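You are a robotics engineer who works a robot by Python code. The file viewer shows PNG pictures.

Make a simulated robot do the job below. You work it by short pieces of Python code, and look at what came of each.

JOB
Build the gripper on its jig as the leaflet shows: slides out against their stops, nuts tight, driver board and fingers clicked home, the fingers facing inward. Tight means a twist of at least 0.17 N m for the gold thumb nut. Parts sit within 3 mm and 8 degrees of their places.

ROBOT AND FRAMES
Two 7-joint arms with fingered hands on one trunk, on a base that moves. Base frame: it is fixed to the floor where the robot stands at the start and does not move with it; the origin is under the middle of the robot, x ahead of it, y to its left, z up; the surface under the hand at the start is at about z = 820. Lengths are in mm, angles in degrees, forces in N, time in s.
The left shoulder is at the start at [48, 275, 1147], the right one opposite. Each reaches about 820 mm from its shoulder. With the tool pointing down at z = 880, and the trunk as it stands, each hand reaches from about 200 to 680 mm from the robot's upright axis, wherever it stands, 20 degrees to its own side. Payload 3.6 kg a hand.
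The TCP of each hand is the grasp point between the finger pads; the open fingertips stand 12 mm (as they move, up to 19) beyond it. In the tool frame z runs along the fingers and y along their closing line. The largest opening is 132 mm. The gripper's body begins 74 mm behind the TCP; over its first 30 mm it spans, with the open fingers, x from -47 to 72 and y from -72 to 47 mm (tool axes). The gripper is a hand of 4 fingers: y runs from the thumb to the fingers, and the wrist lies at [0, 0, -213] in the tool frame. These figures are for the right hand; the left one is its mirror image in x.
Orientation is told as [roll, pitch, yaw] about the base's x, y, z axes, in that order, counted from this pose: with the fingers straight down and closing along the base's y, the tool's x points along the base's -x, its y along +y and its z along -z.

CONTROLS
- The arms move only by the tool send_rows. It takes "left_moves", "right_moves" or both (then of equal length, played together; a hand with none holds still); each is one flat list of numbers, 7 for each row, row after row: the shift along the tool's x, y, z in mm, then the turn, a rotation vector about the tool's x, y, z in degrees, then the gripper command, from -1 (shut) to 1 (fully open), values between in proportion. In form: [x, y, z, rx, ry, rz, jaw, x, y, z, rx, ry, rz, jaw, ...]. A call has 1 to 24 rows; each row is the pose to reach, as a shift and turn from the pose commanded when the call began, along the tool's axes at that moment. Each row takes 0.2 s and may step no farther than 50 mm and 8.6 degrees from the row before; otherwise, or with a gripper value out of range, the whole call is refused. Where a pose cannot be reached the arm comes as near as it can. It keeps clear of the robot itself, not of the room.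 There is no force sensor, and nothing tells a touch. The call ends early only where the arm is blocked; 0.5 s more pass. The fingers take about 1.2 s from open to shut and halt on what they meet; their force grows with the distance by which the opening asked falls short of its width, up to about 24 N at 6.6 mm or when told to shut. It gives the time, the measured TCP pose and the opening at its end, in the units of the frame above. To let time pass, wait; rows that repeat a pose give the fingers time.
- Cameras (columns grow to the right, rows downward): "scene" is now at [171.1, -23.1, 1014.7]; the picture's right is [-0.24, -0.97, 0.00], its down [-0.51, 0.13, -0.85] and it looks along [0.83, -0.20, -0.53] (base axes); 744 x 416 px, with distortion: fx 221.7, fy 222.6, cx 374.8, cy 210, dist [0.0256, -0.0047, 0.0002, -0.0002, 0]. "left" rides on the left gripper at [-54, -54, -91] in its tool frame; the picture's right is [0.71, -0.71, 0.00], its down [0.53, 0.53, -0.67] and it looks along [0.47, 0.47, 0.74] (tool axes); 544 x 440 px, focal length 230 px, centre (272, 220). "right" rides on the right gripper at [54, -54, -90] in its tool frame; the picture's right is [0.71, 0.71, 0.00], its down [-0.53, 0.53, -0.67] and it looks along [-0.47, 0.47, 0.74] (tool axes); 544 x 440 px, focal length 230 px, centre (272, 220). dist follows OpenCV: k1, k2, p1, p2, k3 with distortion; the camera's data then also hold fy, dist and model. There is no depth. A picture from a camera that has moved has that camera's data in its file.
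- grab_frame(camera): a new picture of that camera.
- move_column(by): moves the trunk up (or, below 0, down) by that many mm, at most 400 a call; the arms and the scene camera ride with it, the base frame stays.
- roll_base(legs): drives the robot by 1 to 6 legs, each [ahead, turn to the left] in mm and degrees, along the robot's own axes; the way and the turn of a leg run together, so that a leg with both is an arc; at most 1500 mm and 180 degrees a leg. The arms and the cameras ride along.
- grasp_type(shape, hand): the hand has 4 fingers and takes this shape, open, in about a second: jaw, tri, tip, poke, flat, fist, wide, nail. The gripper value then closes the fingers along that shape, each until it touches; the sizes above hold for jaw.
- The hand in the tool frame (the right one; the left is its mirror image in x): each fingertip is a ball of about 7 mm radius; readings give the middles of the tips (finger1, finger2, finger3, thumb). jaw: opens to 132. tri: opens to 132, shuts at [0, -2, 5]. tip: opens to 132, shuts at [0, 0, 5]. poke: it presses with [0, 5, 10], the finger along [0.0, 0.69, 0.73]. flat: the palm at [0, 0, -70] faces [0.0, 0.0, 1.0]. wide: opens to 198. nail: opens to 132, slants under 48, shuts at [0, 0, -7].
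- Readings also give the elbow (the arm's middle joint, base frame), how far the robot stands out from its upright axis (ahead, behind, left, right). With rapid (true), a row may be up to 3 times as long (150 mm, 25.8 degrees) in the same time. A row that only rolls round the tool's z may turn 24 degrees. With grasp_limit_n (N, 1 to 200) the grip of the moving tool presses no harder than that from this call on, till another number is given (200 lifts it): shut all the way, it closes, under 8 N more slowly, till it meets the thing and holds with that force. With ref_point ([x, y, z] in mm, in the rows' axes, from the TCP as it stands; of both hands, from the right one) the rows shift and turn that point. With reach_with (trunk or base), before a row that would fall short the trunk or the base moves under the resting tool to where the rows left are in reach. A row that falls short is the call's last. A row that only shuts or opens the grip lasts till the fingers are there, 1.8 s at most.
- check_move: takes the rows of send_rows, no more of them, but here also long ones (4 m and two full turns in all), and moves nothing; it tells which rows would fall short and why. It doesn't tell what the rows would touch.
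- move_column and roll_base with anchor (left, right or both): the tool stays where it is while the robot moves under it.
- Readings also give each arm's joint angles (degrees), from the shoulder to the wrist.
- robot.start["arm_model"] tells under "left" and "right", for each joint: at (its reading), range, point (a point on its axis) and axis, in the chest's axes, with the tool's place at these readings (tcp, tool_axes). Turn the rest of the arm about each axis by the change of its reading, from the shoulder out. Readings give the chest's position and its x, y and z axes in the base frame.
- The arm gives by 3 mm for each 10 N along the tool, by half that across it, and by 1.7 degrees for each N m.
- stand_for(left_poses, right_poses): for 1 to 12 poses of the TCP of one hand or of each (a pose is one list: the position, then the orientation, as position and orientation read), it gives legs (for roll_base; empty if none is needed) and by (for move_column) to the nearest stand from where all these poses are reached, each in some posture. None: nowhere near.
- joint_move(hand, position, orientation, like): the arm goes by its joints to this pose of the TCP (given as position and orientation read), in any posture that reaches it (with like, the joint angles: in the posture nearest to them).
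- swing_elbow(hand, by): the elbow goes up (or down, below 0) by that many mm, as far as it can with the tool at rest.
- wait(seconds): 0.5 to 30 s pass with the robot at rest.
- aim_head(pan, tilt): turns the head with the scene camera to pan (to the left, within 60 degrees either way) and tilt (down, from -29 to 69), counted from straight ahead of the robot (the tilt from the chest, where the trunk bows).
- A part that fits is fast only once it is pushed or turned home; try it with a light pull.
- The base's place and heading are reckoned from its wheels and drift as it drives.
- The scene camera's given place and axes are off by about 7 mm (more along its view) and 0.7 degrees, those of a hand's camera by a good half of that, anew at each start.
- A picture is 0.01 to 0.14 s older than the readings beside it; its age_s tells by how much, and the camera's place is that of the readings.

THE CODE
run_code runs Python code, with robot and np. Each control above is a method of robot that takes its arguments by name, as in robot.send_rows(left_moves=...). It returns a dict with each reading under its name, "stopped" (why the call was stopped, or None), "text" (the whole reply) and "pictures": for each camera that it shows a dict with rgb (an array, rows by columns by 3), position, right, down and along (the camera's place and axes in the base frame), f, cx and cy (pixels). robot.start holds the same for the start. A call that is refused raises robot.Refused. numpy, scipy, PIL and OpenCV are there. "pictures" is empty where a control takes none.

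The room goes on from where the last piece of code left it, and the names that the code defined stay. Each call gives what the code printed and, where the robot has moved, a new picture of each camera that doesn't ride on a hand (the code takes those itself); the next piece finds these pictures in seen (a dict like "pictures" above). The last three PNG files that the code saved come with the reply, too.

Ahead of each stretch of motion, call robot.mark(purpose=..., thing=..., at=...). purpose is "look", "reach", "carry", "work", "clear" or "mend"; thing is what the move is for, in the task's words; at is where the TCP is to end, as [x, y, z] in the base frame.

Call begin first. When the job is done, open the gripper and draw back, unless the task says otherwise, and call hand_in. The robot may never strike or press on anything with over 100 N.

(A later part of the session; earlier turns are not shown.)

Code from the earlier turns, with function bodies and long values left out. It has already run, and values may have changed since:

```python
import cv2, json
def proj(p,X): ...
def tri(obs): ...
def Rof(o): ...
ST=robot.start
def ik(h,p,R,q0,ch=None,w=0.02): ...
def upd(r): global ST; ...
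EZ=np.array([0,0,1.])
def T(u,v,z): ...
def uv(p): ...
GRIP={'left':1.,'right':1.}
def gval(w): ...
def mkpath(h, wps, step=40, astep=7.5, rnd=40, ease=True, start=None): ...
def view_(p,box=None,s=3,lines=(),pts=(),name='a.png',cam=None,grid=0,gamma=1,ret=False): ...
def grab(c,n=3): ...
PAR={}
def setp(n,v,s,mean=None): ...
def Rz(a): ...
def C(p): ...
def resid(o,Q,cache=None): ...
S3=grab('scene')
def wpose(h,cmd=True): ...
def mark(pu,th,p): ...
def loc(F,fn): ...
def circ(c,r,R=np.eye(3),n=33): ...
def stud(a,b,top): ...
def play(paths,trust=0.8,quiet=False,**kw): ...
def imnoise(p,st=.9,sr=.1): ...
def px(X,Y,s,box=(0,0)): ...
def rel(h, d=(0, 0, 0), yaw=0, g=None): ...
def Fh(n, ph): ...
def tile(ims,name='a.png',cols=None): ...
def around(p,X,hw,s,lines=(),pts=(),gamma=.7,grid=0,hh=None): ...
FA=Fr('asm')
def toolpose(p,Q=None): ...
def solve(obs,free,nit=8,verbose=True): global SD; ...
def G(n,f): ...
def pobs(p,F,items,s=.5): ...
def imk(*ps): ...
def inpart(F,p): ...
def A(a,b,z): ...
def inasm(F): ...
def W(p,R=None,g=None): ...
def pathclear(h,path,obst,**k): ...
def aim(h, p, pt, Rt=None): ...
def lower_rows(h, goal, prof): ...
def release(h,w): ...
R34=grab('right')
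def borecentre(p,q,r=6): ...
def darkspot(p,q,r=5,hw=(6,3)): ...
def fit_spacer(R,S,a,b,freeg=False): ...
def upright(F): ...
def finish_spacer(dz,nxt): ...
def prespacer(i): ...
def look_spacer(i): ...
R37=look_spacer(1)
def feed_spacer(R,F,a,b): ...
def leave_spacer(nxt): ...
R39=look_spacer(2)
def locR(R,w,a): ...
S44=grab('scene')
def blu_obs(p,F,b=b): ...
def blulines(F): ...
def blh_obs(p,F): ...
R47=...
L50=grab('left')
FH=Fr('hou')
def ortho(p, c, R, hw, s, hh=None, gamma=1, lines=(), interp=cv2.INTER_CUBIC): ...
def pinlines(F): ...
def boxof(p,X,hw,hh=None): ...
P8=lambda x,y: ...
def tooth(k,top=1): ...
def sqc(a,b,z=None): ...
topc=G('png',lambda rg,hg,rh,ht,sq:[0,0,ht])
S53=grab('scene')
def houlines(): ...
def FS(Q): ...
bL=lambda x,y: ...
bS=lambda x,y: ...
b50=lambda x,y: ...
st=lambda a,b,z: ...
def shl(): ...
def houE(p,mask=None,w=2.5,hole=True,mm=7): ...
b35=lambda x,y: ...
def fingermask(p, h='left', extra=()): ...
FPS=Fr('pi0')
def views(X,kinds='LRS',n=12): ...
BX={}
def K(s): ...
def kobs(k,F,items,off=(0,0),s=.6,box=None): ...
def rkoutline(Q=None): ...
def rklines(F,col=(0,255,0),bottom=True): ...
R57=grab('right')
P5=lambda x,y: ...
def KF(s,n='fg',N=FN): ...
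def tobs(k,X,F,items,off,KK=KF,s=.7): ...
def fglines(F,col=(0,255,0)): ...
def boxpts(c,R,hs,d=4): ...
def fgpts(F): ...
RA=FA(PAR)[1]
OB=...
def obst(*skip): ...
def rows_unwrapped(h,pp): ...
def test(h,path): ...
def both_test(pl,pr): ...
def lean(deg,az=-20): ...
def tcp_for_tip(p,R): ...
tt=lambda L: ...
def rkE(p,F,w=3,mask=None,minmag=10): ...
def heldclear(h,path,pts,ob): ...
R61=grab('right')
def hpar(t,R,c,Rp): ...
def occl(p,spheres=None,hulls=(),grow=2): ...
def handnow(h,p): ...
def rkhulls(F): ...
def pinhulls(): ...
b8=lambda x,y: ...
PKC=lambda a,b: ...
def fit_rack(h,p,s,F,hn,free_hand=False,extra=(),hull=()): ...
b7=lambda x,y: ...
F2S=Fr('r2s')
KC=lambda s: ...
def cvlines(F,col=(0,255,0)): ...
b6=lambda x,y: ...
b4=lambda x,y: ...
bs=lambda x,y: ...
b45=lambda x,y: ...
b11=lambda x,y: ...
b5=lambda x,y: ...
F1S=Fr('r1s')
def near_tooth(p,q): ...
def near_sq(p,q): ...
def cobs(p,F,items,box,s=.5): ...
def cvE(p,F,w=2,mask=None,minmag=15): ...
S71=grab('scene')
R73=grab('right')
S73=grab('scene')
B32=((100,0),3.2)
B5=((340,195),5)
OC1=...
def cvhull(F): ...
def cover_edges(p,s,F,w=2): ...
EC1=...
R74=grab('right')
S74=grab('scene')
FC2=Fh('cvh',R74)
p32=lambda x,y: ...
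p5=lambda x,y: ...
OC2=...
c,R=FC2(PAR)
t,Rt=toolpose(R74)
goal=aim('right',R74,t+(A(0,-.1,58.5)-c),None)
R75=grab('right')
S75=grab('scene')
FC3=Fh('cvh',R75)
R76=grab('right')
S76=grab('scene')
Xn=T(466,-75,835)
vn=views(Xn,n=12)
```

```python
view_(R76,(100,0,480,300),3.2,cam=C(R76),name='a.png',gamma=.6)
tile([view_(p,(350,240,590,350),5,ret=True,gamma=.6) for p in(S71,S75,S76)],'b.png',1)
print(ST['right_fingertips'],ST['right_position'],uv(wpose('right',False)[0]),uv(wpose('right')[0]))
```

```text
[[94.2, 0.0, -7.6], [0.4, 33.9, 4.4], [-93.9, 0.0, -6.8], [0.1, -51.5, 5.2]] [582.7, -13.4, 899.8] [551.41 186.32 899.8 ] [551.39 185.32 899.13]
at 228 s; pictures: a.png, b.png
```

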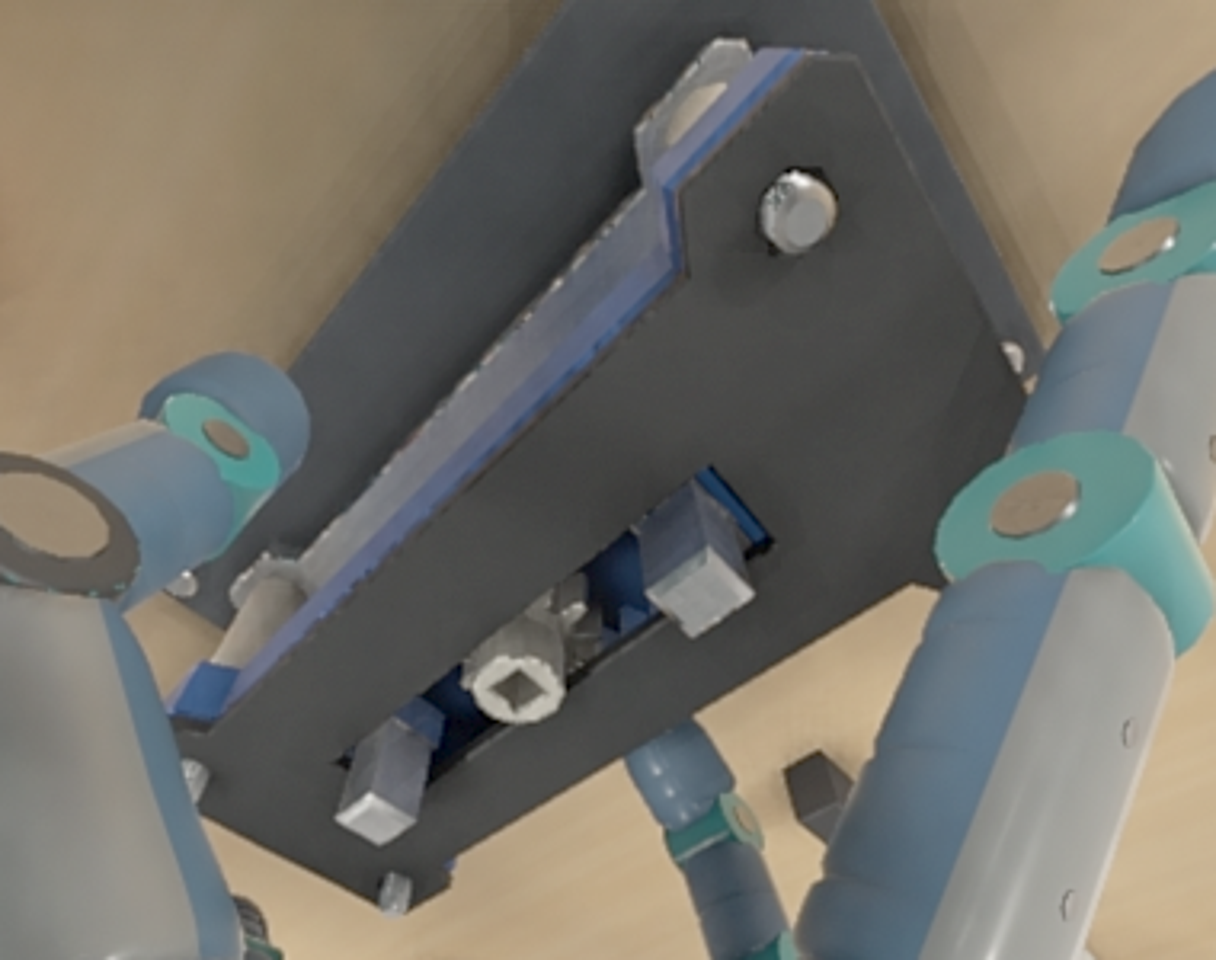

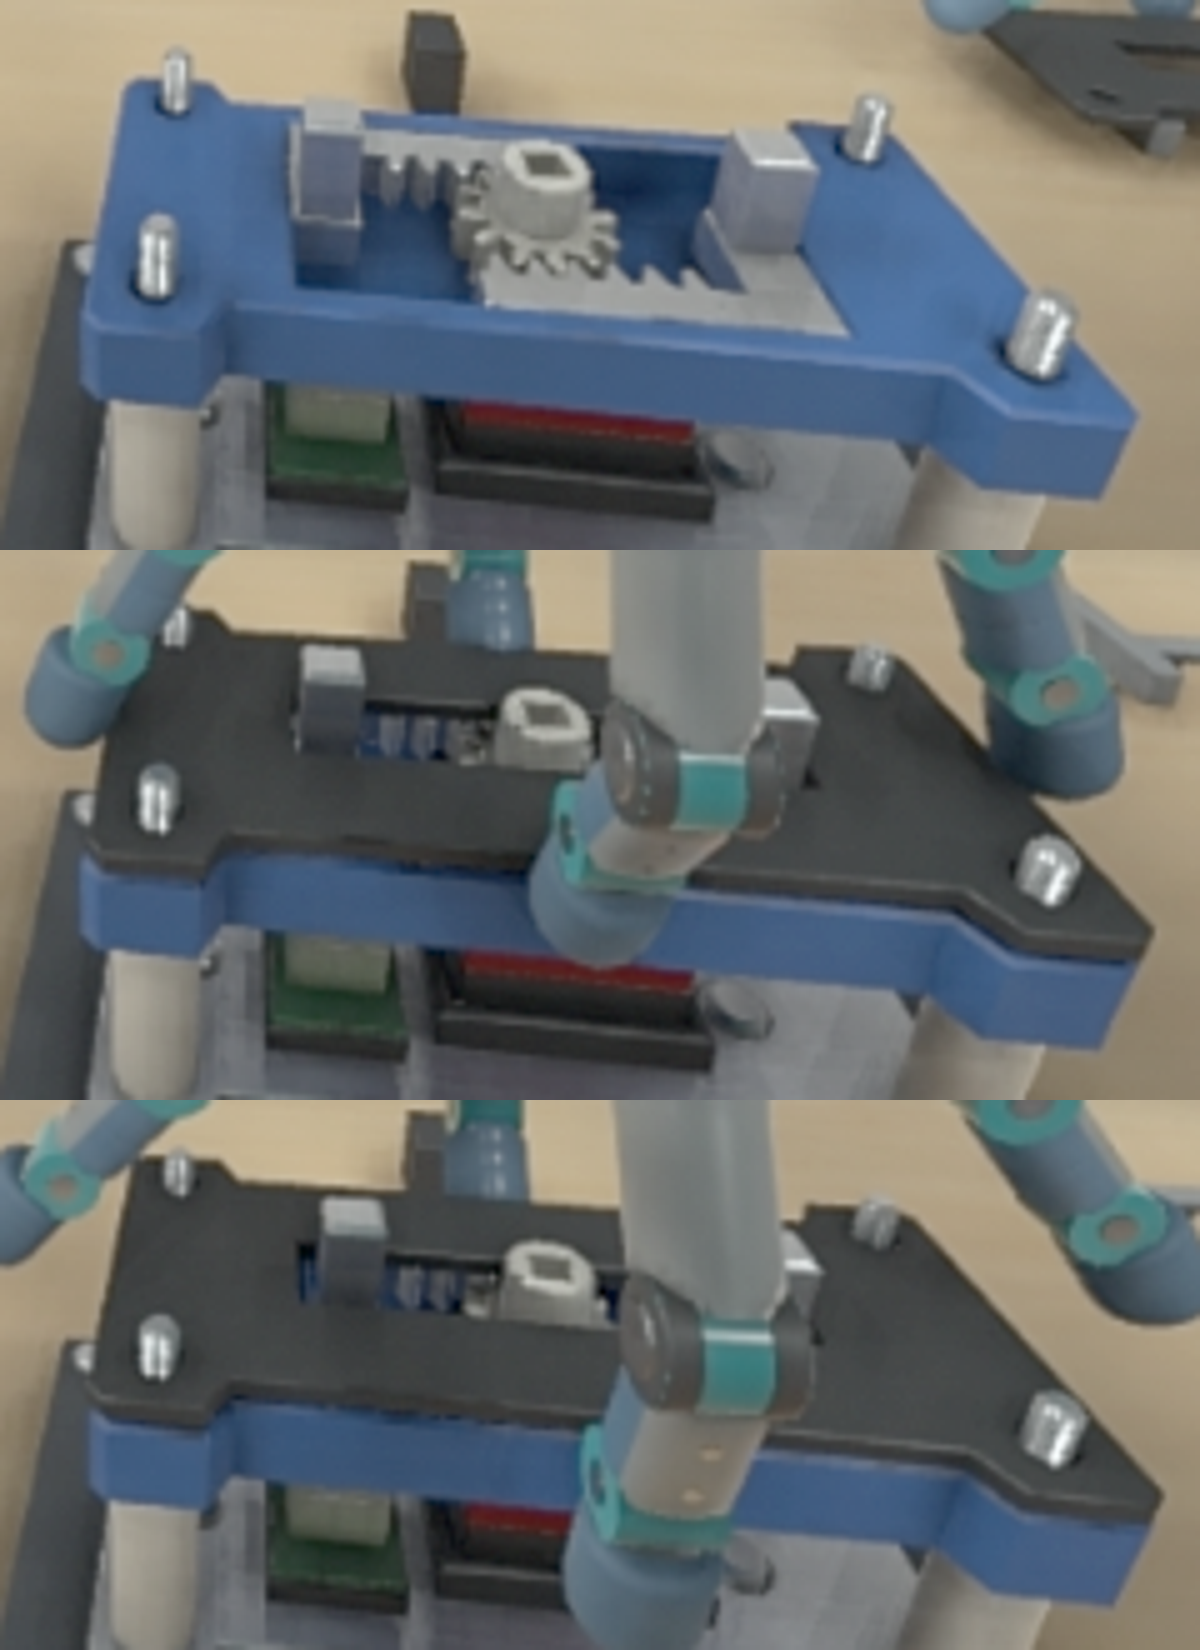

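```python
release('right',96);print(ST['right_fingertips'])
R77=grab('right');S77=grab('scene')
for p in(R77,S77): imnoise(p)
view_(R77,(100,0,480,300),3,cam=C(R77),name='a.png',gamma=.6)
tile([view_(p,(330,240,600,416),4,ret=True,gamma=.6) for p in(S71,S77)],'b.png',1)
```

```text
opened to 93.2 t 228.5
[[96.5, 0.2, -9.1], [-0.9, 54.6, 5.0], [-95.5, 0.2, -9.3], [0.2, -53.7, 5.4]]
at 229 s; pictures: scene, a.png, b.png
```

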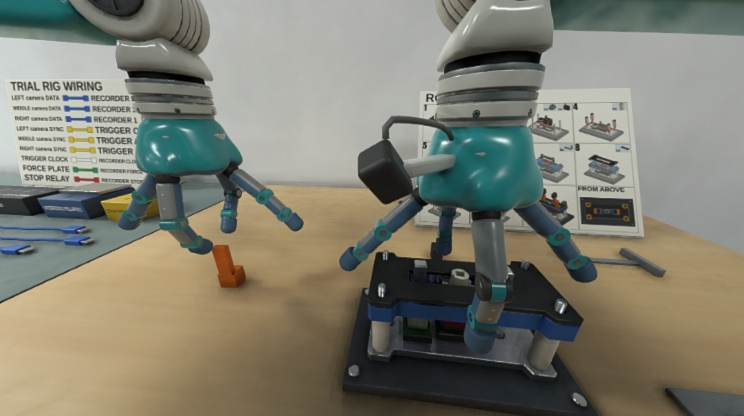

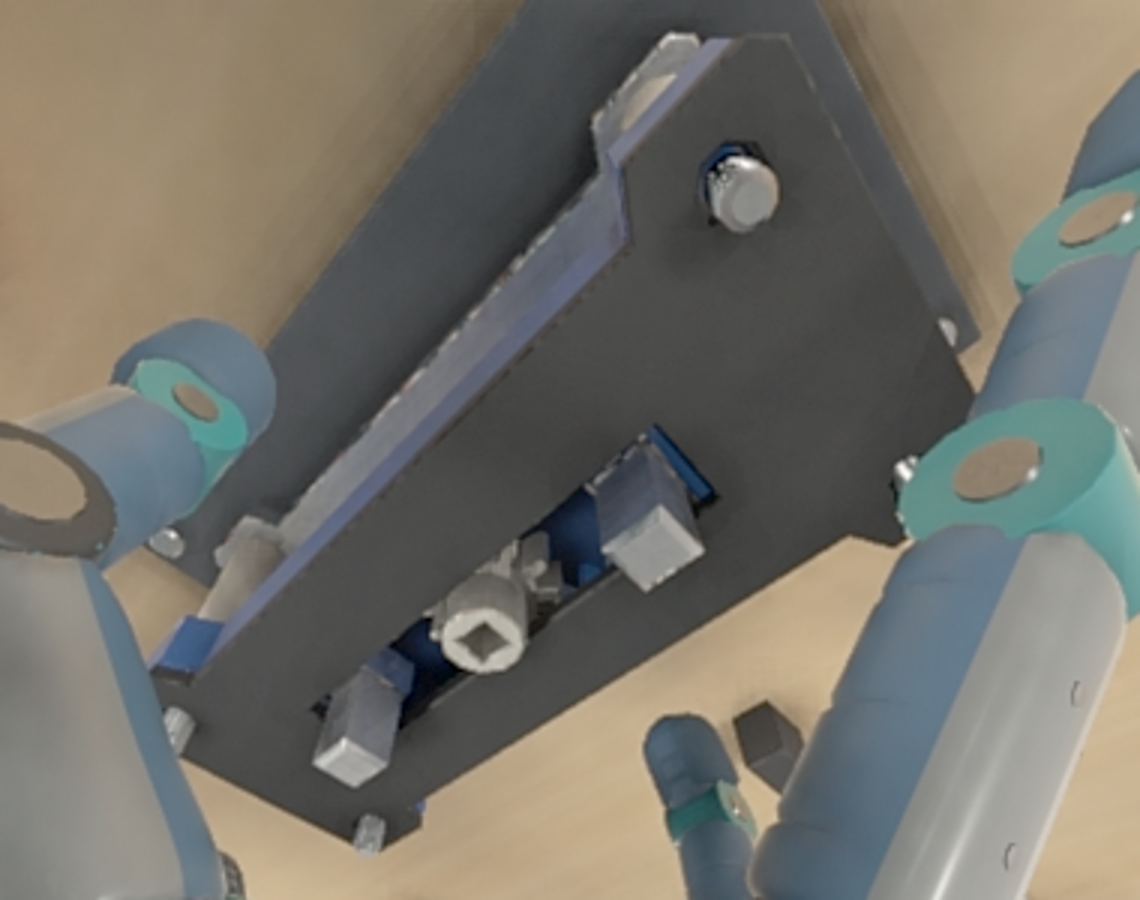

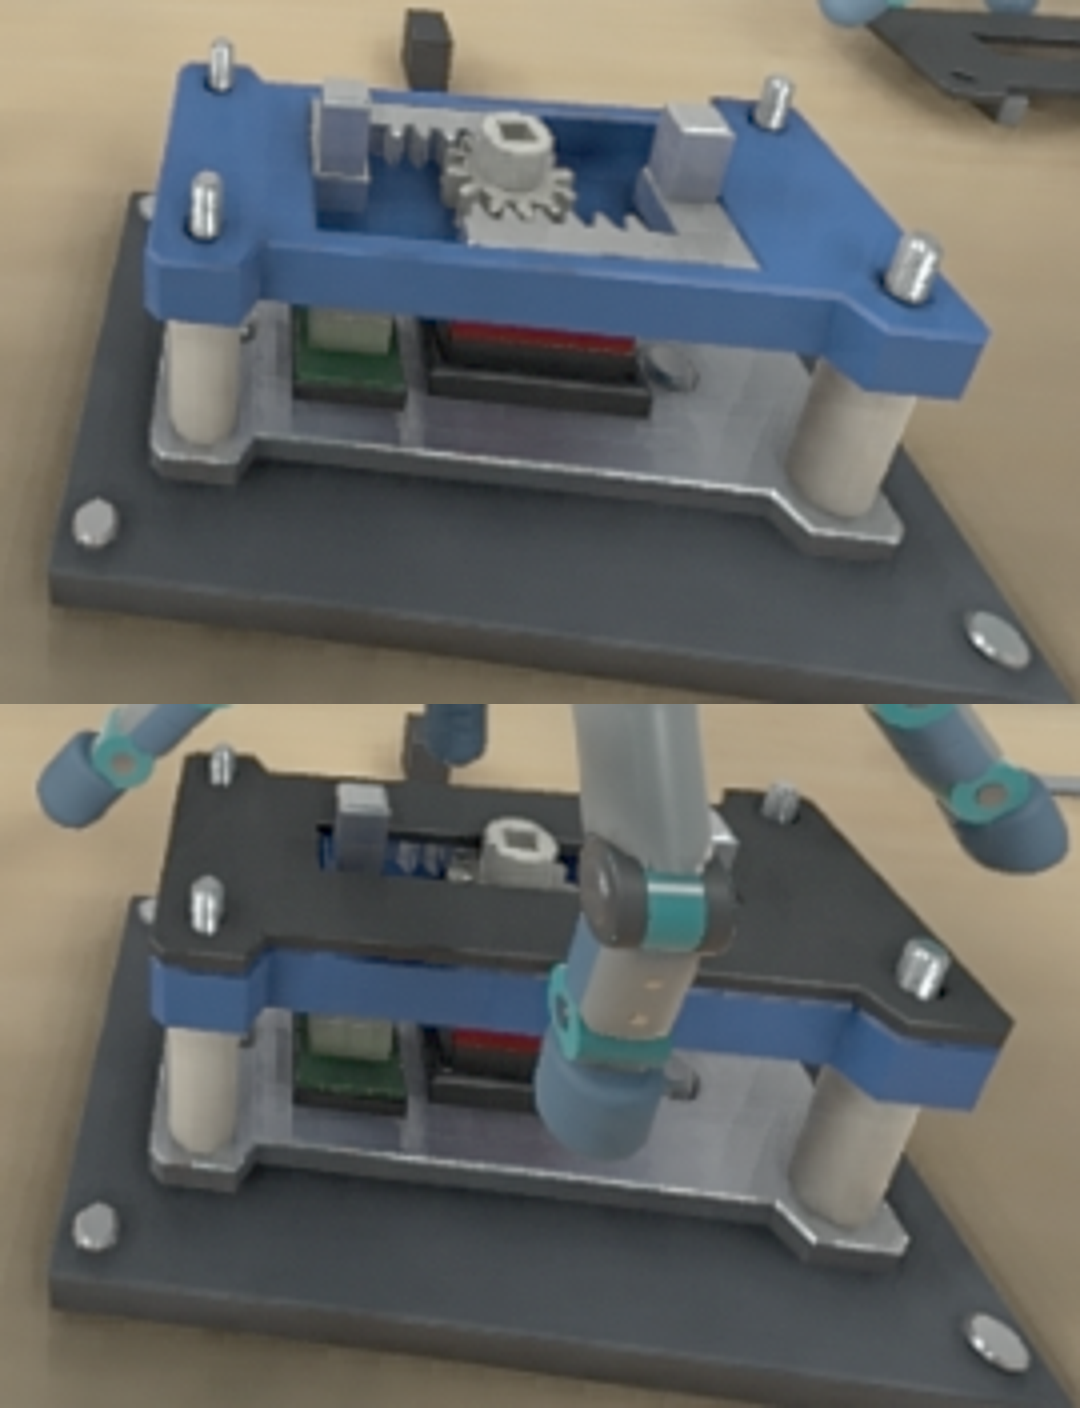

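```python
Xn=T(466,-50,833)
tile([view_(R61,(20,165,120,265),6,ret=True,gamma=.7),view_(S53,(560,305,720,385),5,ret=True,gamma=.7),view_(L50,(10,260,70,310),10,ret=True),view_(R34,(0,0,544,440),1.4,ret=True,gamma=.7)],'a.png',2)
print([(k,proj(C(globals()[k]),T(466,-55,838)).round()) for k in('R34','R37','R39','R33','S3','S2','S44')])
tile([around(globals()[k],T(466,-55,832),hw,s,gamma=.7) for k,hw,s in(('R34',50,6),('R37',50,6),('S3',50,6),('S44',50,6))],'b.png',2)
```

```text
[('R34', array([[357., 113.]])), ('R37', array([[322., 167.]])), ('R39', array([[310., 218.]])), ('R33', array([[335.,  86.]])), ('S3', array([[438., 227.]])), ('S2', array([[519., 243.]])), ('S44', array([[470., 305.]]))]
at 229 s; pictures: a.png, b.png
```

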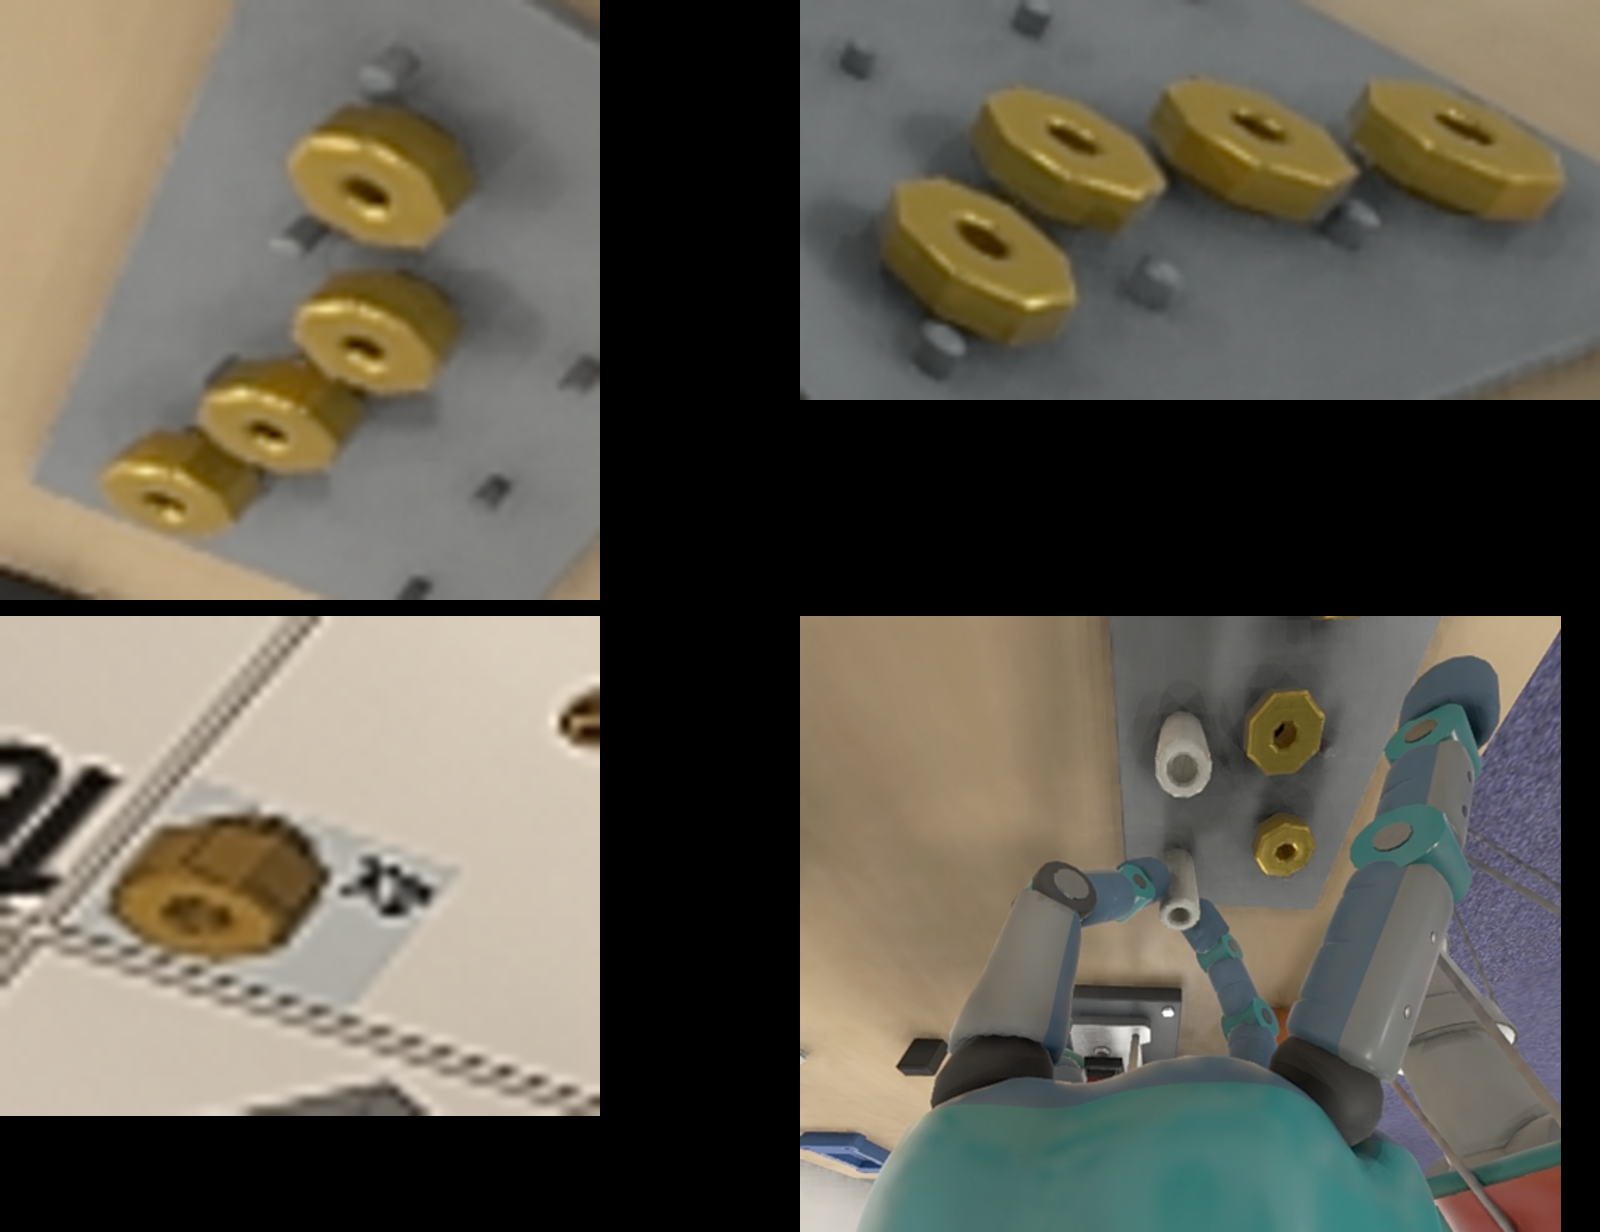

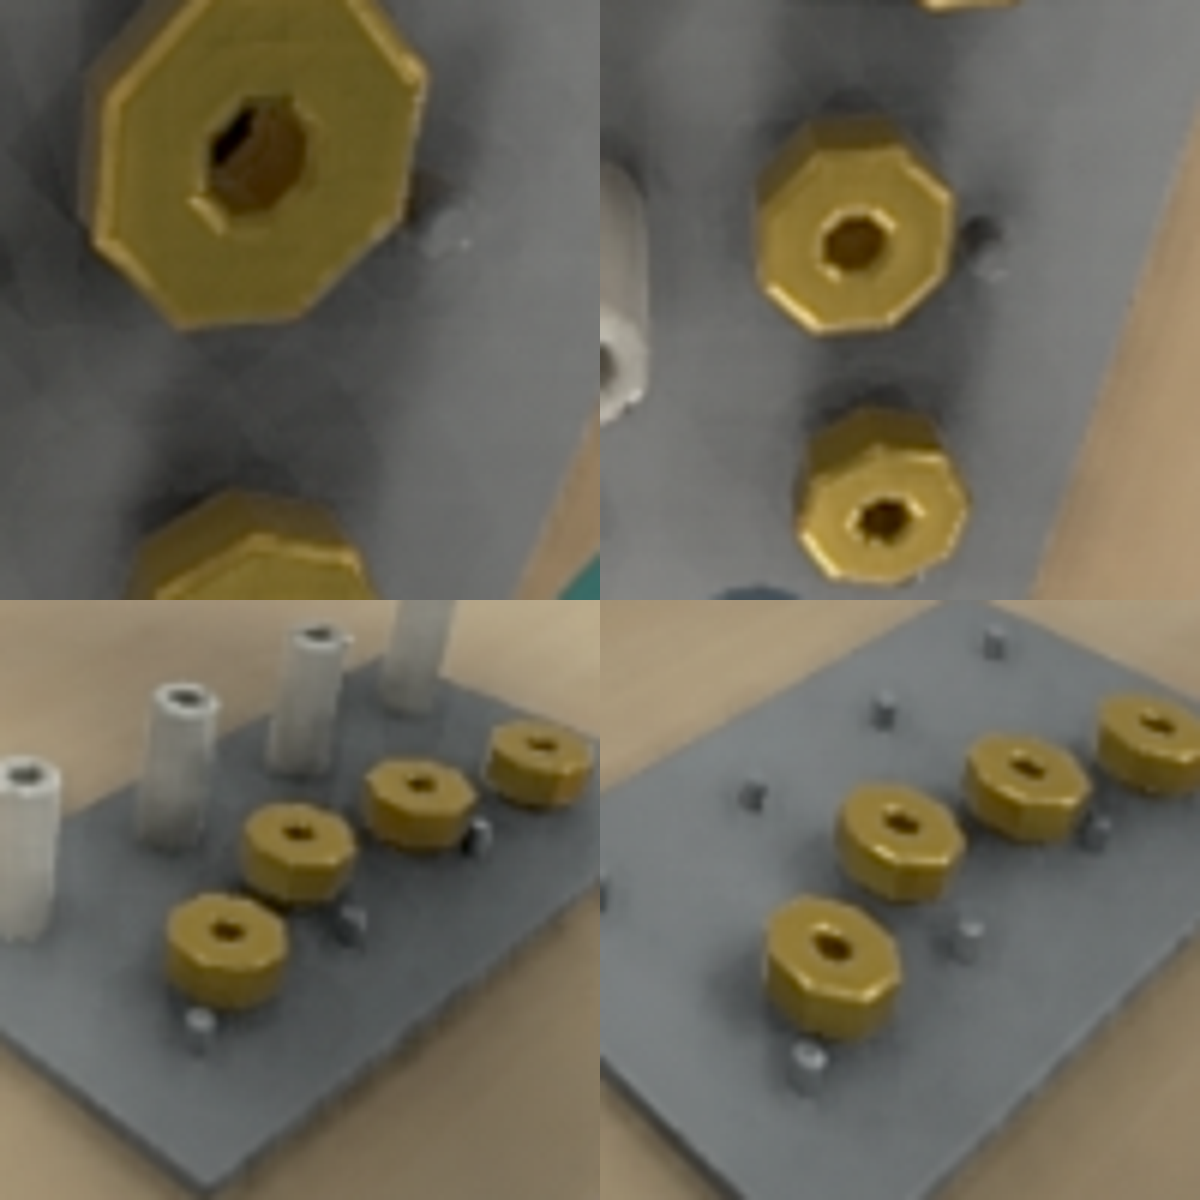

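```python
setp('ng',[13.5,10,842],[1.5,3,5])
for i,(u,v) in enumerate(((458,0),(475,-55),(470,-100),(458,-144))): setp('n%d'%(i+1),np.r_[T(u,v,0)[:2],0],[10,10,30])
def FNn(i):
    def F(Q): v=Q['n%d'%i];return np.r_[v[:2],Q['ng'][2]],Rz(v[2])
    return F
FNT={i:FNn(i) for i in(1,2,3,4)}
Xq=T(466,-55,832);o0=[0,0,0]
def hp(p,box,s,off,L): return sum([pobs(p,FNT[i],[(o0,px(x-off[0],y-off[1],s,box))],.5) for i,x,y in L],[])
ON=hp(R34,boxof(R34,Xq,50),6,(0,0),[(2,260,160)])+hp(R37,boxof(R37,Xq,50),6,(600,0),[(2,857,243),(1,885,520)])+hp(S3,boxof(S3,Xq,50),6,(0,600),[(1,228,931),(2,298,833),(3,420,784),(4,542,745)])
ON+=hp(S44,boxof(S44,Xq,50),6,(600,600),[(1,832,946),(2,901,823),(3,1027,767),(4,1158,725)])+hp(S53,(560,305),5,(800,0),[(1,984,239),(2,1072,137),(3,1260,125),(4,1466,126)])+hp(R61,(20,165),6,(0,0),[(1,366,195),(2,363,350),(3,267,433),(4,166,504)])
solve(ON,['ng','n1','n2','n3','n4']);print([np.round(resid(x,PAR),1).tolist() for x in ON]);print([uv(FNT[i](PAR)[0]).round(1) for i in FNT])
RW=np.eye(3)
ims=[]
for p in(R37,R39,R47,R57):
    for i in(1,2,3,4): ims.append(ortho(p,FNT[i](PAR)[0],RW,20,7,gamma=.8))
tile(ims,'a.png',4)
```

```text
ng [ 13.5   10.   841.48] +- [1.5  3.   0.37]
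n1 [ 426.29 -181.43    0.  ] +- [ 0.2   0.53 30.  ]
n2 [ 423.55 -221.98    0.  ] +- [ 0.17  0.61 30.  ]
n3 [ 404.41 -255.02    0.  ] +- [ 0.25  0.77 30.  ]
n4 [ 382.58 -287.81    0.  ] +- [ 0.24  0.85 30.  ]
[[0.3, 7.4], [0.5, 4.2], [1.0, 3.2], [0.3, 0.0], [0.5, -0.1], [0.7, 0.1], [0.8, -0.1], [0.1, 0.1], [-0.3, -0.3], [0.2, 0.1], [0.1, -0.1], [-0.1, -0.3], [-0.3, -0.3], [-0.2, 0.3], [-0.1, 0.3], [0.4, -0.0], [1.4, 0.3], [1.1, 0.2], [0.8, 0.0]]
[array([462.6, -24.7, 841.5]), array([473.9, -63.7, 841.5]), array([ 467.2, -101.3,  841.5]), array([ 457.9, -139.6,  841.5])]
at 229 s; pictures: a.png
```

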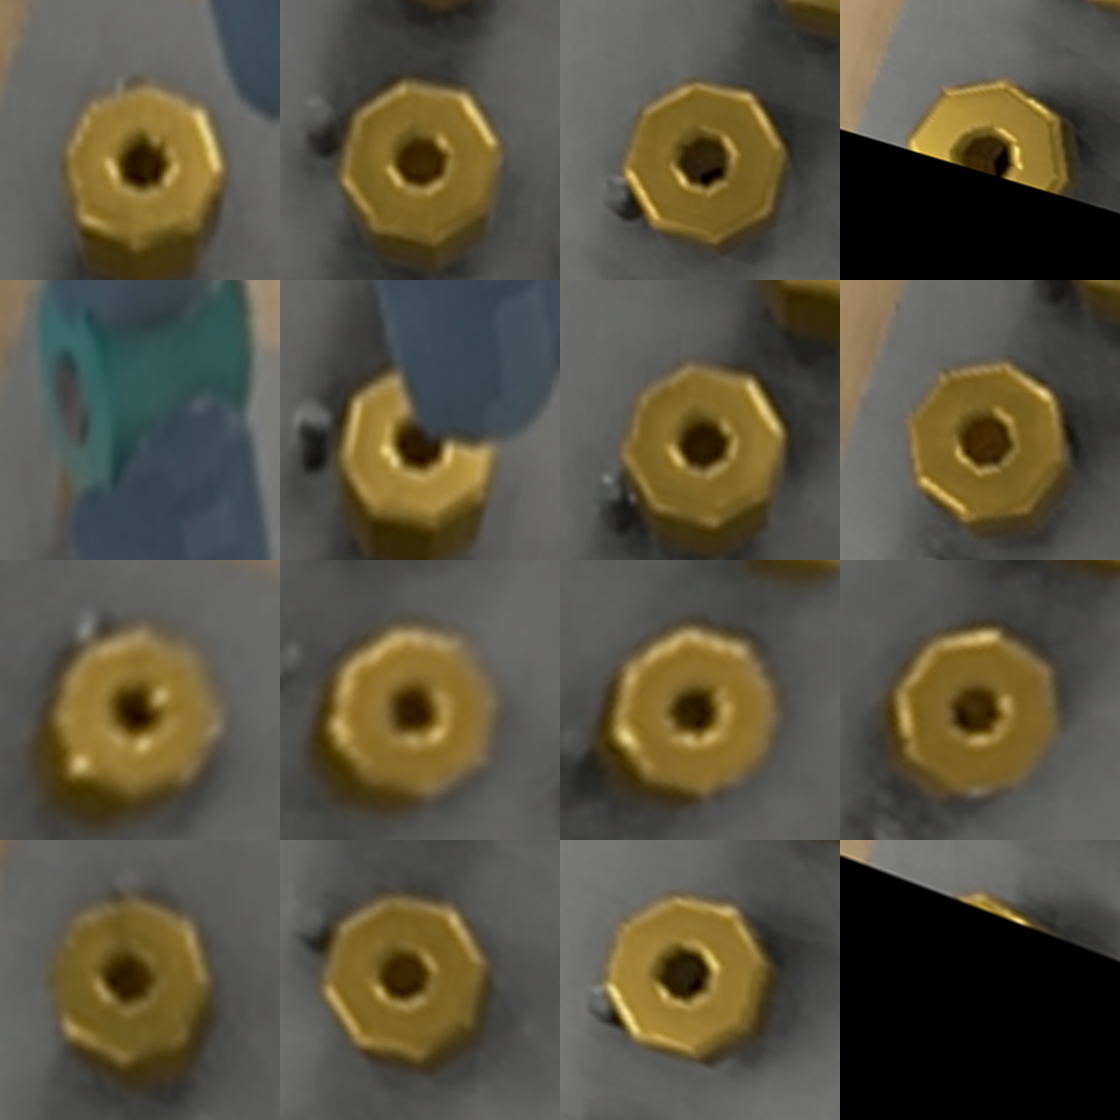

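```python
b44=boxof(S44,Xq,50);b3=boxof(S3,Xq,50)
PEG=[]
for a,b,c_ in(((809,1055),(200,1022),(378,78)),((970,933),(352,918),(283,243)),((1098,828),(478,832),None)):
    ob=[(C(S44),*px(a[0]-600,a[1]-600,6,b44)),(C(S3),*px(b[0],b[1]-600,6,b3))]+([(C(R61),*px(*c_,6,(20,165)))] if c_ else [])
    X,e=tri(ob);print(uv(X).round(1),e);PEG.append(X)
for i,y in zip((1,2,3,4),(23.5,30,29,11.5)): PAR['n%d'%i][2]=y
setp('ng',[11.9,10.5,841.5],[.5,2,2])
t0,R0w=wpose('right')
for i,y in((1,300),(2,300),(3,290),(4,280)):
    c=FNT[i](PAR)[0]
    path=mkpath('right',[W(t0+35*EZ,R0w),W(T(520,60,925),Rof([0,0,y-20])),W(c+T(12,6,42),Rof([0,0,y])),W(c+22*EZ,Rof([0,0,y])),W(c-.5*EZ,Rof([0,0,y]))],step=30,rnd=20)
    q,e1,e2=ik('right',*W(c+22*EZ,Rof([0,0,y]))[:2],np.array([60,65,-65,135,-98,88,-140]))
    print(i,test('right',path)[:200],q.round(),round(e1,1))
for a,b in((-1,1),(1,-1),(-1,-1),(1,1)):
    s=A(66.05*a,25*b,74);q,e1,e2=ik('right',*W(s,Rof([0,0,250]))[:2],np.array(ST['right_joint angles']));k=q[6]+250;print(a,b,q.round(),'q7+yaw',k.round())
    path=mkpath('right',[W(t0+35*EZ,R0w),W(s+20*EZ,Rof([0,0,k+160]))],step=30)
    path+=[(*W(s,Rof([0,0,k+160-d]))[:2],-.5) for d in range(0,321,20)]
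    print('  ',test('right',path[-24:])[:250])
```

```text
[454.9  -7.8 833.7] [array([-0.2,  0.5]), array([ 0.2, -0.2]), array([-0. ,  0.2])]
[453.6 -55.4 834.5] [array([-0.5, -0.2]), array([ 0.4, -0. ]), array([ 0. , -0.2])]
[ 451.9 -100.5  836.8] [array([-0.3,  0.1]), array([ 0.3, -0.1])]
1 every row is in reach [  59.   67.  -67.  144. -104.   87. -147.] 0.0
2 every row is in reach [  56.   76.  -65.  141. -102.   83. -156.] 0.0
3 every row is in reach [  53.   85.  -64.  142. -101.   78. -154.] 0.0
4 every row is in reach [  51.   94.  -65.  141. -100.   72. -152.] 0.0
-1 1 [ 79.  39. -69. 123. -95.  93. -86.] q7+yaw 164.0
   every row is in reach
1 -1 [ 87.  15. -71.  93. -96.  93. -91.] q7+yaw 159.0
   every row is in reach
-1 -1 [ 79.  38. -69. 112. -95.  93. -96.] q7+yaw 154.0
   every row is in reach
1 1 [ 86.  15. -71. 103. -96.  93. -81.] q7+yaw 169.0
   every row is in reach
at 229 s; pictures: scene
```

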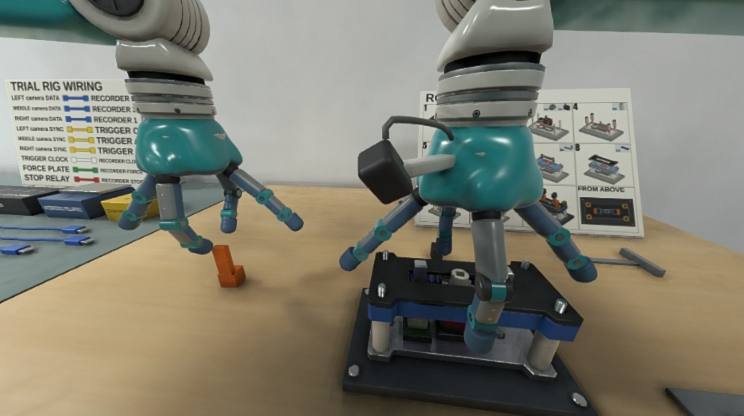

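```python
OB['cover']=boxpts(A(0,0,55.5),RA,[77,35,1.5],6)
def nutpts(c,r=11.9): return np.vstack([np.c_[circ(c-z*EZ,r,n=17),np.zeros(17)] for z in(0,5,10)])
del OB['nuts']
for i in FNT: OB['n%d'%i]=nutpts(FNT[i](PAR)[0])
OB['pegs']=np.array([np.r_[T(454,v,831),3] for v in(-8,-57,-105,-155)]+[np.r_[T(505,v,829),2.5] for v in(-8,-57,-105,-155)])
play({'right':mkpath('right',[rel('right',(0,0,32))],step=18)},trust=0)
r=upd(robot.grasp_type(shape='jaw',hand='right'));GRIP['right']=1.;print(ST['right_fingertips'],ST['t'])
c=FNT[1](PAR)[0]+T(0,-1,0);yn=306
pr=mkpath('right',[W(T(530,70,930),Rof([0,0,275]),gval(60)),W(c+T(14,8,45),Rof([0,0,yn-3]),gval(32)),W(c+21*EZ,Rof([0,0,yn]),gval(30))],step=33,astep=8.3,rnd=25)
ok=test('right',pr);pc=pathclear('right',pr,obst(),shape='jaw');print(len(pr),ok,pc)
assert ok.startswith('every') and pc.min()>5
mark('reach','gold thumb nut',c)
play({'right':pr})
R78=grab('right');S78=grab('scene')
for p in(R78,S78): imnoise(p)
def nutlines(F,col=(0,255,0)):
    c,R=F(PAR);r,hh=PAR['ng'][:2];a=np.radians(22.5+45*np.arange(9));V=np.c_[r*np.cos(a),r*np.sin(a),0*a]
    return [(c+(V-z*EZ)@R.T,col) for z in(0,hh)]+[(circ(c,3.3,R),col)]
BX['R78']=(boxof(R78,c,60),7)
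tile([around(R78,c,60,7,gamma=.8),around(R78,c,60,7,gamma=.8,lines=nutlines(FNT[1])+nutlines(FNT[2]))],'a.png')
view_(R78,None,2,name='b.png',gamma=.8);view_(S78,(330,240,600,416),4,name='c.png',gamma=.6)
```

```text
right t 229.6 uvz [551.6 185.6 931.4] eul [  -0.6   -1.4 -109.9] err(uvz) cam [0.2 0.3 0.3] read [-0.2  1.9  0.4] [-0.  -0.1 -0. ] w 93.3 q [ 85  26 -68 108 -92  96 -87]
[[73.5, 0.3, 5.2], [-0.2, 72.8, 4.7], [-72.7, 0.2, 4.7], [-0.3, -72.8, 4.9]] 230.5
9 every row is in reach [ 8.9 20.7 12.7 15.8 32.6 54.5 39.5 20.5 11.2]
right t 232.9 uvz [463.  -25.3 861.6] eul [  0.3  -0.1 -53.9] err(uvz) cam [ 0.3  0.4 -0.9] read [1.4 1.1 1.2] [ 0.1 -0.3  0.1] w 32.0 q [  54   66  -62  144 -105   90 -154]
at 233 s; pictures: scene, a.png, b.png, c.png
```

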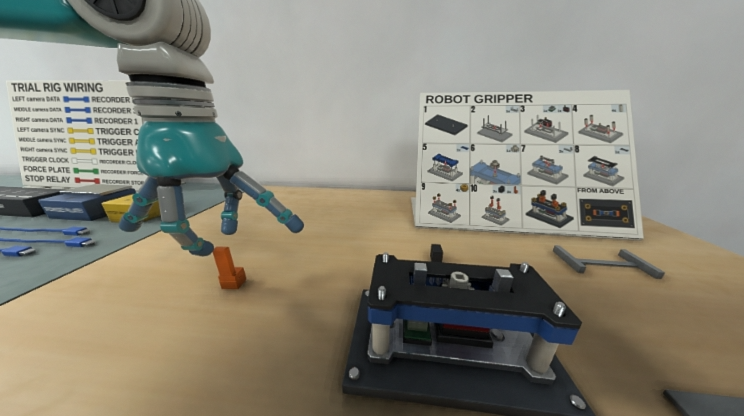

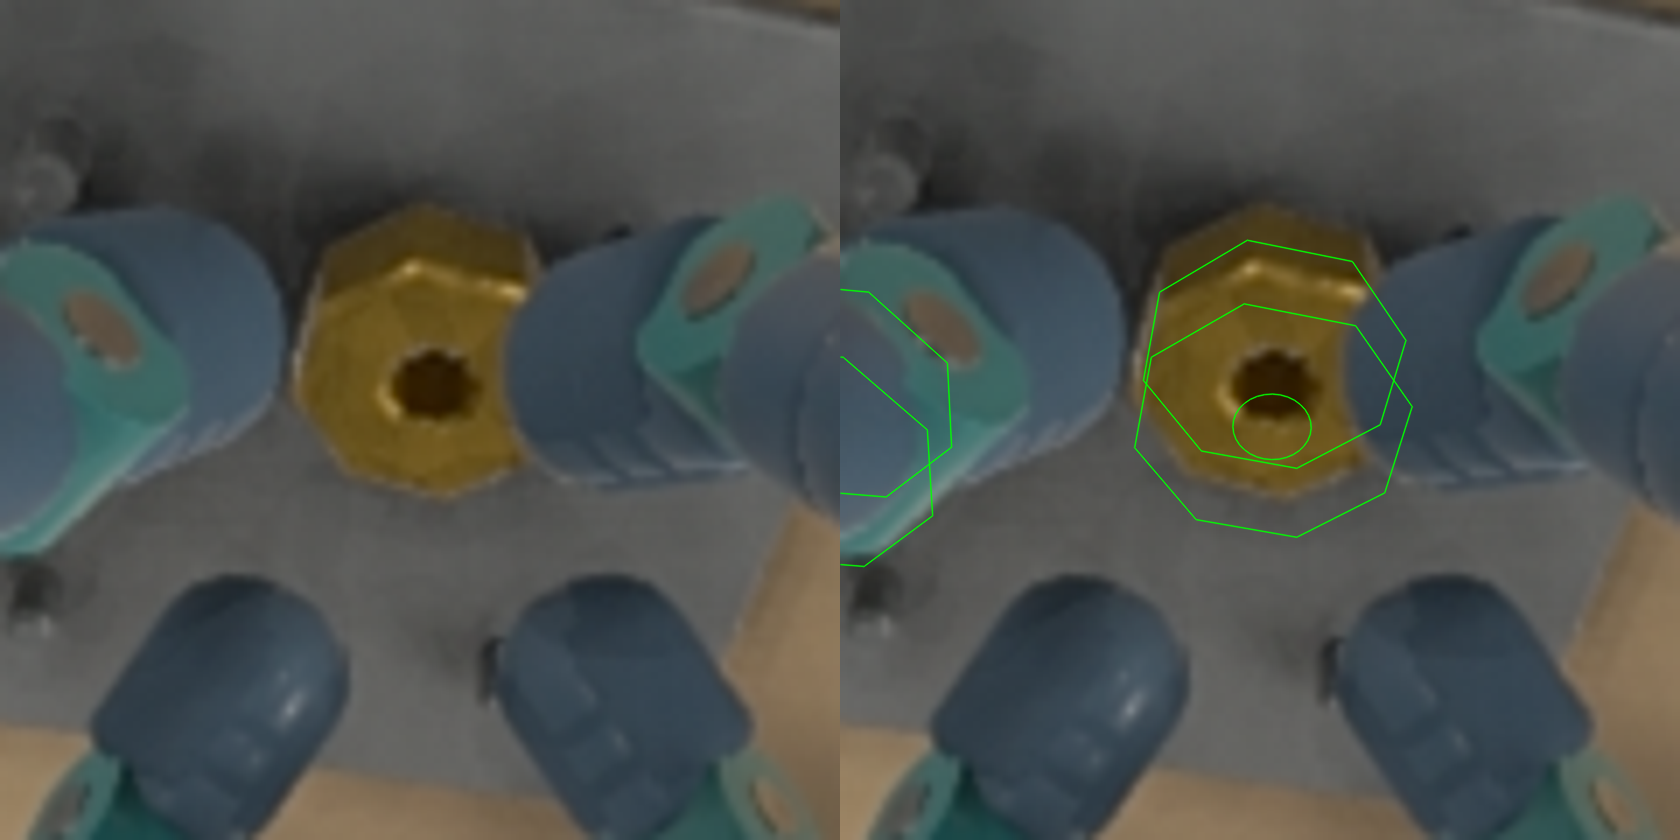

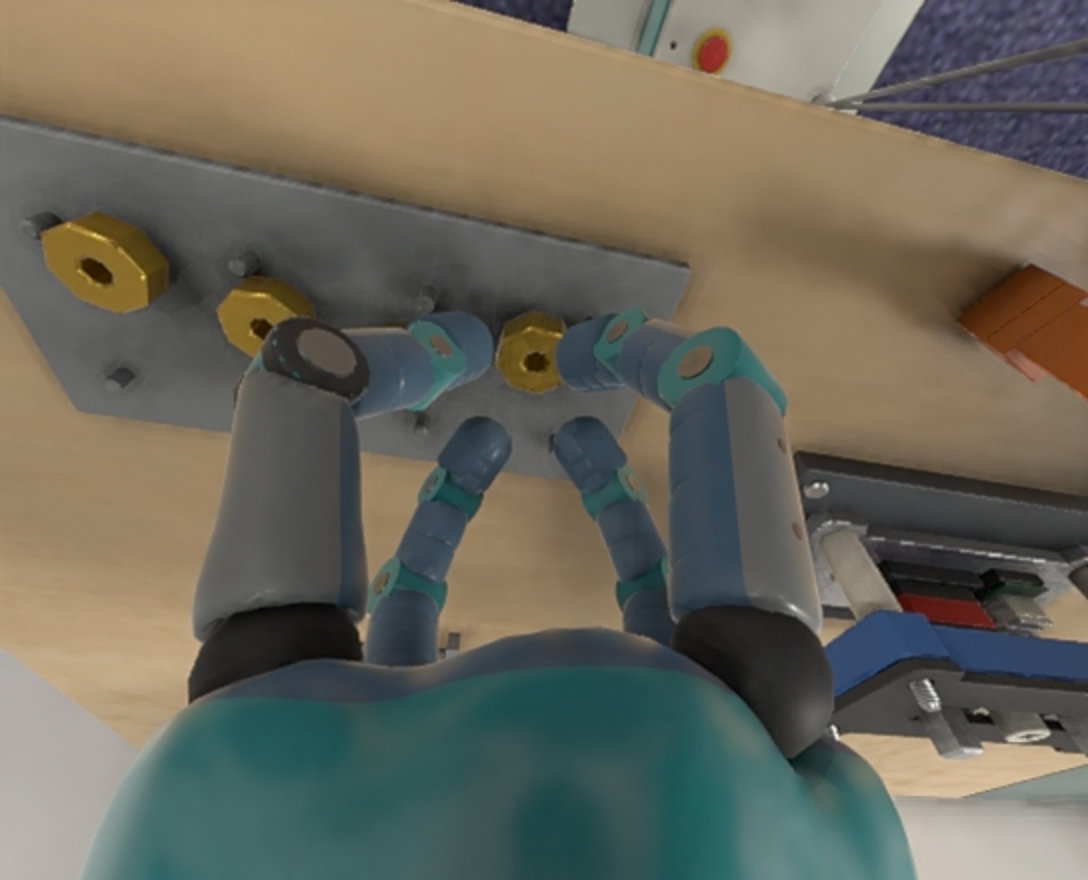

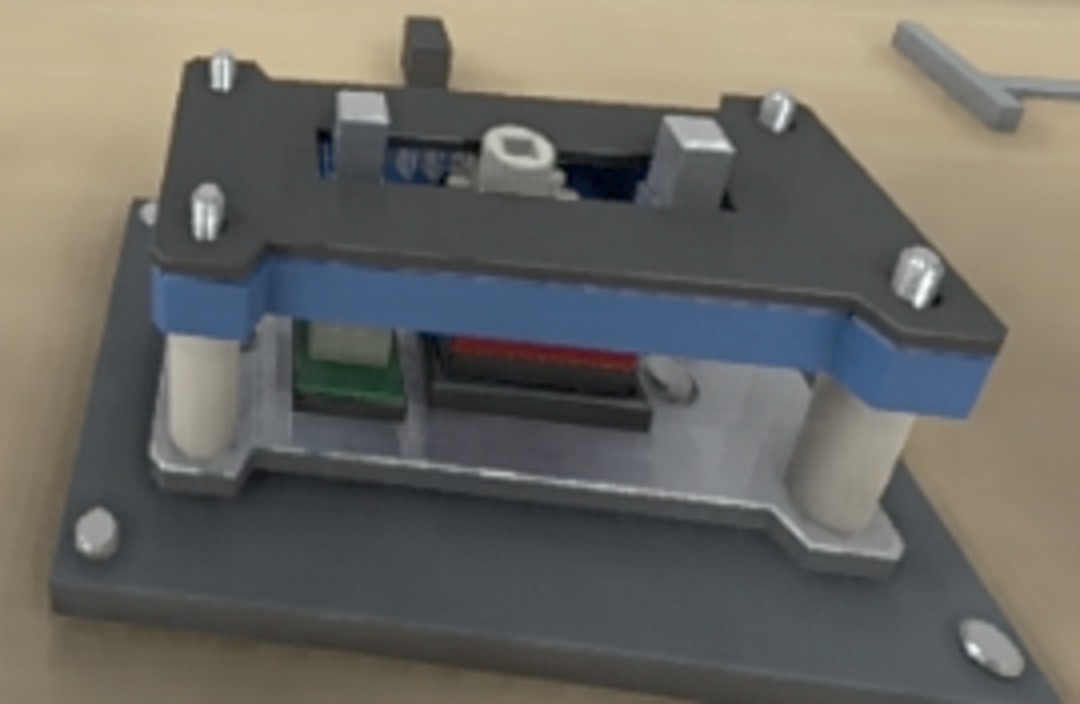

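```python
ON2=[]
for p,L in((R37,{1:(145,163),2:(142,160),3:(146,161),4:(148,157)}),(R39,{2:(140,163),3:(143,162),4:(147,160)}),(R47,{1:(138,150),2:(133,150),3:(135,150),4:(137,150)}),(R57,{1:(127,137),2:(122,135),3:(123,134)})):
    imnoise(p)
    for i,(x,y) in L.items():
        X=np.r_[PAR['n%d'%i][:2],841.48]+np.array([(x+.5)/7-20,20-(y+.5)/7,0]);ON2+=pobs(p,FNT[i],[(o0,proj(C(p),X)[0])],.4)
def nv(k,low=0): return G('ng',lambda r,hh,z:[r*np.cos(np.radians(22.5+45*k)),r*np.sin(np.radians(22.5+45*k)),-hh*low])
def nearv(p,F,q,low=0): return min(range(8),key=lambda k:np.linalg.norm(proj(C(p),loc(F,nv(k,low))(PAR))[0]-q))
b7=lambda x,y:px(x,y,7,BX['R78'][0])
ON2+=pobs(R78,FNT[1],[(o0,b7(433,385))],.4)+pobs(R78,FNT[3],[(o0,px(262,329,2))],.8)+pobs(R78,FNT[4],[(o0,px(96,271,2))],.6)
for p in(S3,S44,R34): imnoise(p)
fr=['ng','n1','n2','n3','n4']+imk(R37,R39,R47,R57,R78,R34,S3,S44,S53,R61)
solve(ON+ON2,fr,verbose=False)
ON2+=pobs(R78,FNT[1],[(nv(nearv(R78,FNT[1],q)),q) for q in[b7(*x) for x in((413,262),(525,290),(322,305),(294,385),(345,470),(447,497),(527,463))]],.6)
ON2+=pobs(R78,FNT[1],[(nv(nearv(R78,FNT[1],q,1),1),q) for q in[b7(*x) for x in((422,205),(530,236),(328,243))]],.6)
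solve(ON+ON2,fr);print([np.round(resid(x,PAR),1).tolist() for x in ON+ON2]);print([uv(FNT[i](PAR)[0]).round(1) for i in FNT]);print([PAR[k].round(1).tolist() for k in fr[5:]]);print(inpart(FNT[1],R78))
tile([around(R78,c,60,7,gamma=.8,lines=nutlines(FNT[1])+nutlines(FNT[2])),around(R61,Xq,60,7,gamma=.8,lines=sum([nutlines(FNT[i]) for i in FNT],[]))],'a.png')
```

```text
ng [ 11.75   9.69 840.31] +- [0.14 0.54 0.48]
n1 [ 425.8  -182.34   17.19] +- [0.35 0.41 0.71]
n2 [ 422.6  -222.97    0.  ] +- [ 0.34  0.4  30.  ]
n3 [ 403.67 -256.29    0.  ] +- [ 0.35  0.4  30.  ]
n4 [ 381.93 -289.21    0.  ] +- [ 0.35  0.42 30.  ]
[[0.1, 0.2], [-0.7, 0.4], [-0.5, -0.0], [-0.3, 0.1], [0.3, 0.1], [0.3, 0.2], [0.2, 0.0], [0.0, 0.1], [-0.0, -0.1], [0.2, 0.2], [-0.1, -0.0], [-0.1, -0.3], [0.3, 0.1], [0.0, 0.3], [-0.1, 0.1], [-0.3, -0.1], [0.2, 0.1], [0.3, 0.2], [0.1, 0.1], [0.1, -0.3], [0.1, -0.2], [0.3, 0.3], [0.1, -0.1], [0.1, -0.2], [-0.0, -0.0], [0.1, 0.3], [0.1, -0.1], [0.0, 0.1], [-0.1, 0.0], [0.0, -0.1], [0.2, 0.2], [-0.2, 0.0], [-0.4, -0.4], [-0.2, 0.0], [0.0, 0.5], [-0.2, 0.8], [1.1, -0.3], [0.2, 0.3], [0.0, -0.2], [-0.0, 1.1], [-0.0, 0.0], [-0.8, -0.0], [0.8, -0.4], [0.1, -0.3], [-1.1, -0.2], [0.2, 0.4]]
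[array([462.5, -25.7, 840.3]), array([473.4, -65. , 840.3]), array([ 467. , -102.8,  840.3]), array([ 457.8, -141.1,  840.3])]
[[-0.2, 0.3, 0.1, -0.0, 0.0, -0.0], [-0.8, 1.0, 0.0, 0.0, 0.0, 0.0], [-0.5, -0.0, -0.1, -0.0, 0.0, 0.0], [1.3, -1.5, -0.4, -0.1, -0.1, 0.0], [1.6, -1.1, 1.7, -0.1, -0.1, 0.0], [-0.4, 1.3, 0.5, 0.0, 0.0, -0.0], [-1.3, 0.5, -0.7, 0.1, 0.1, -0.1], [-0.3, 0.3, -0.4, 0.0, 0.0, -0.0], [-0.4, 0.1, -0.4, 0.0, 0.0, -0.0], [1.1, -0.5, 0.0, -0.0, -0.0, 0.1]]
(array([ 1.91, -1.6 , 23.07]), array([  0.25,  -0.18, -71.07]))
at 233 s; pictures: a.png
```

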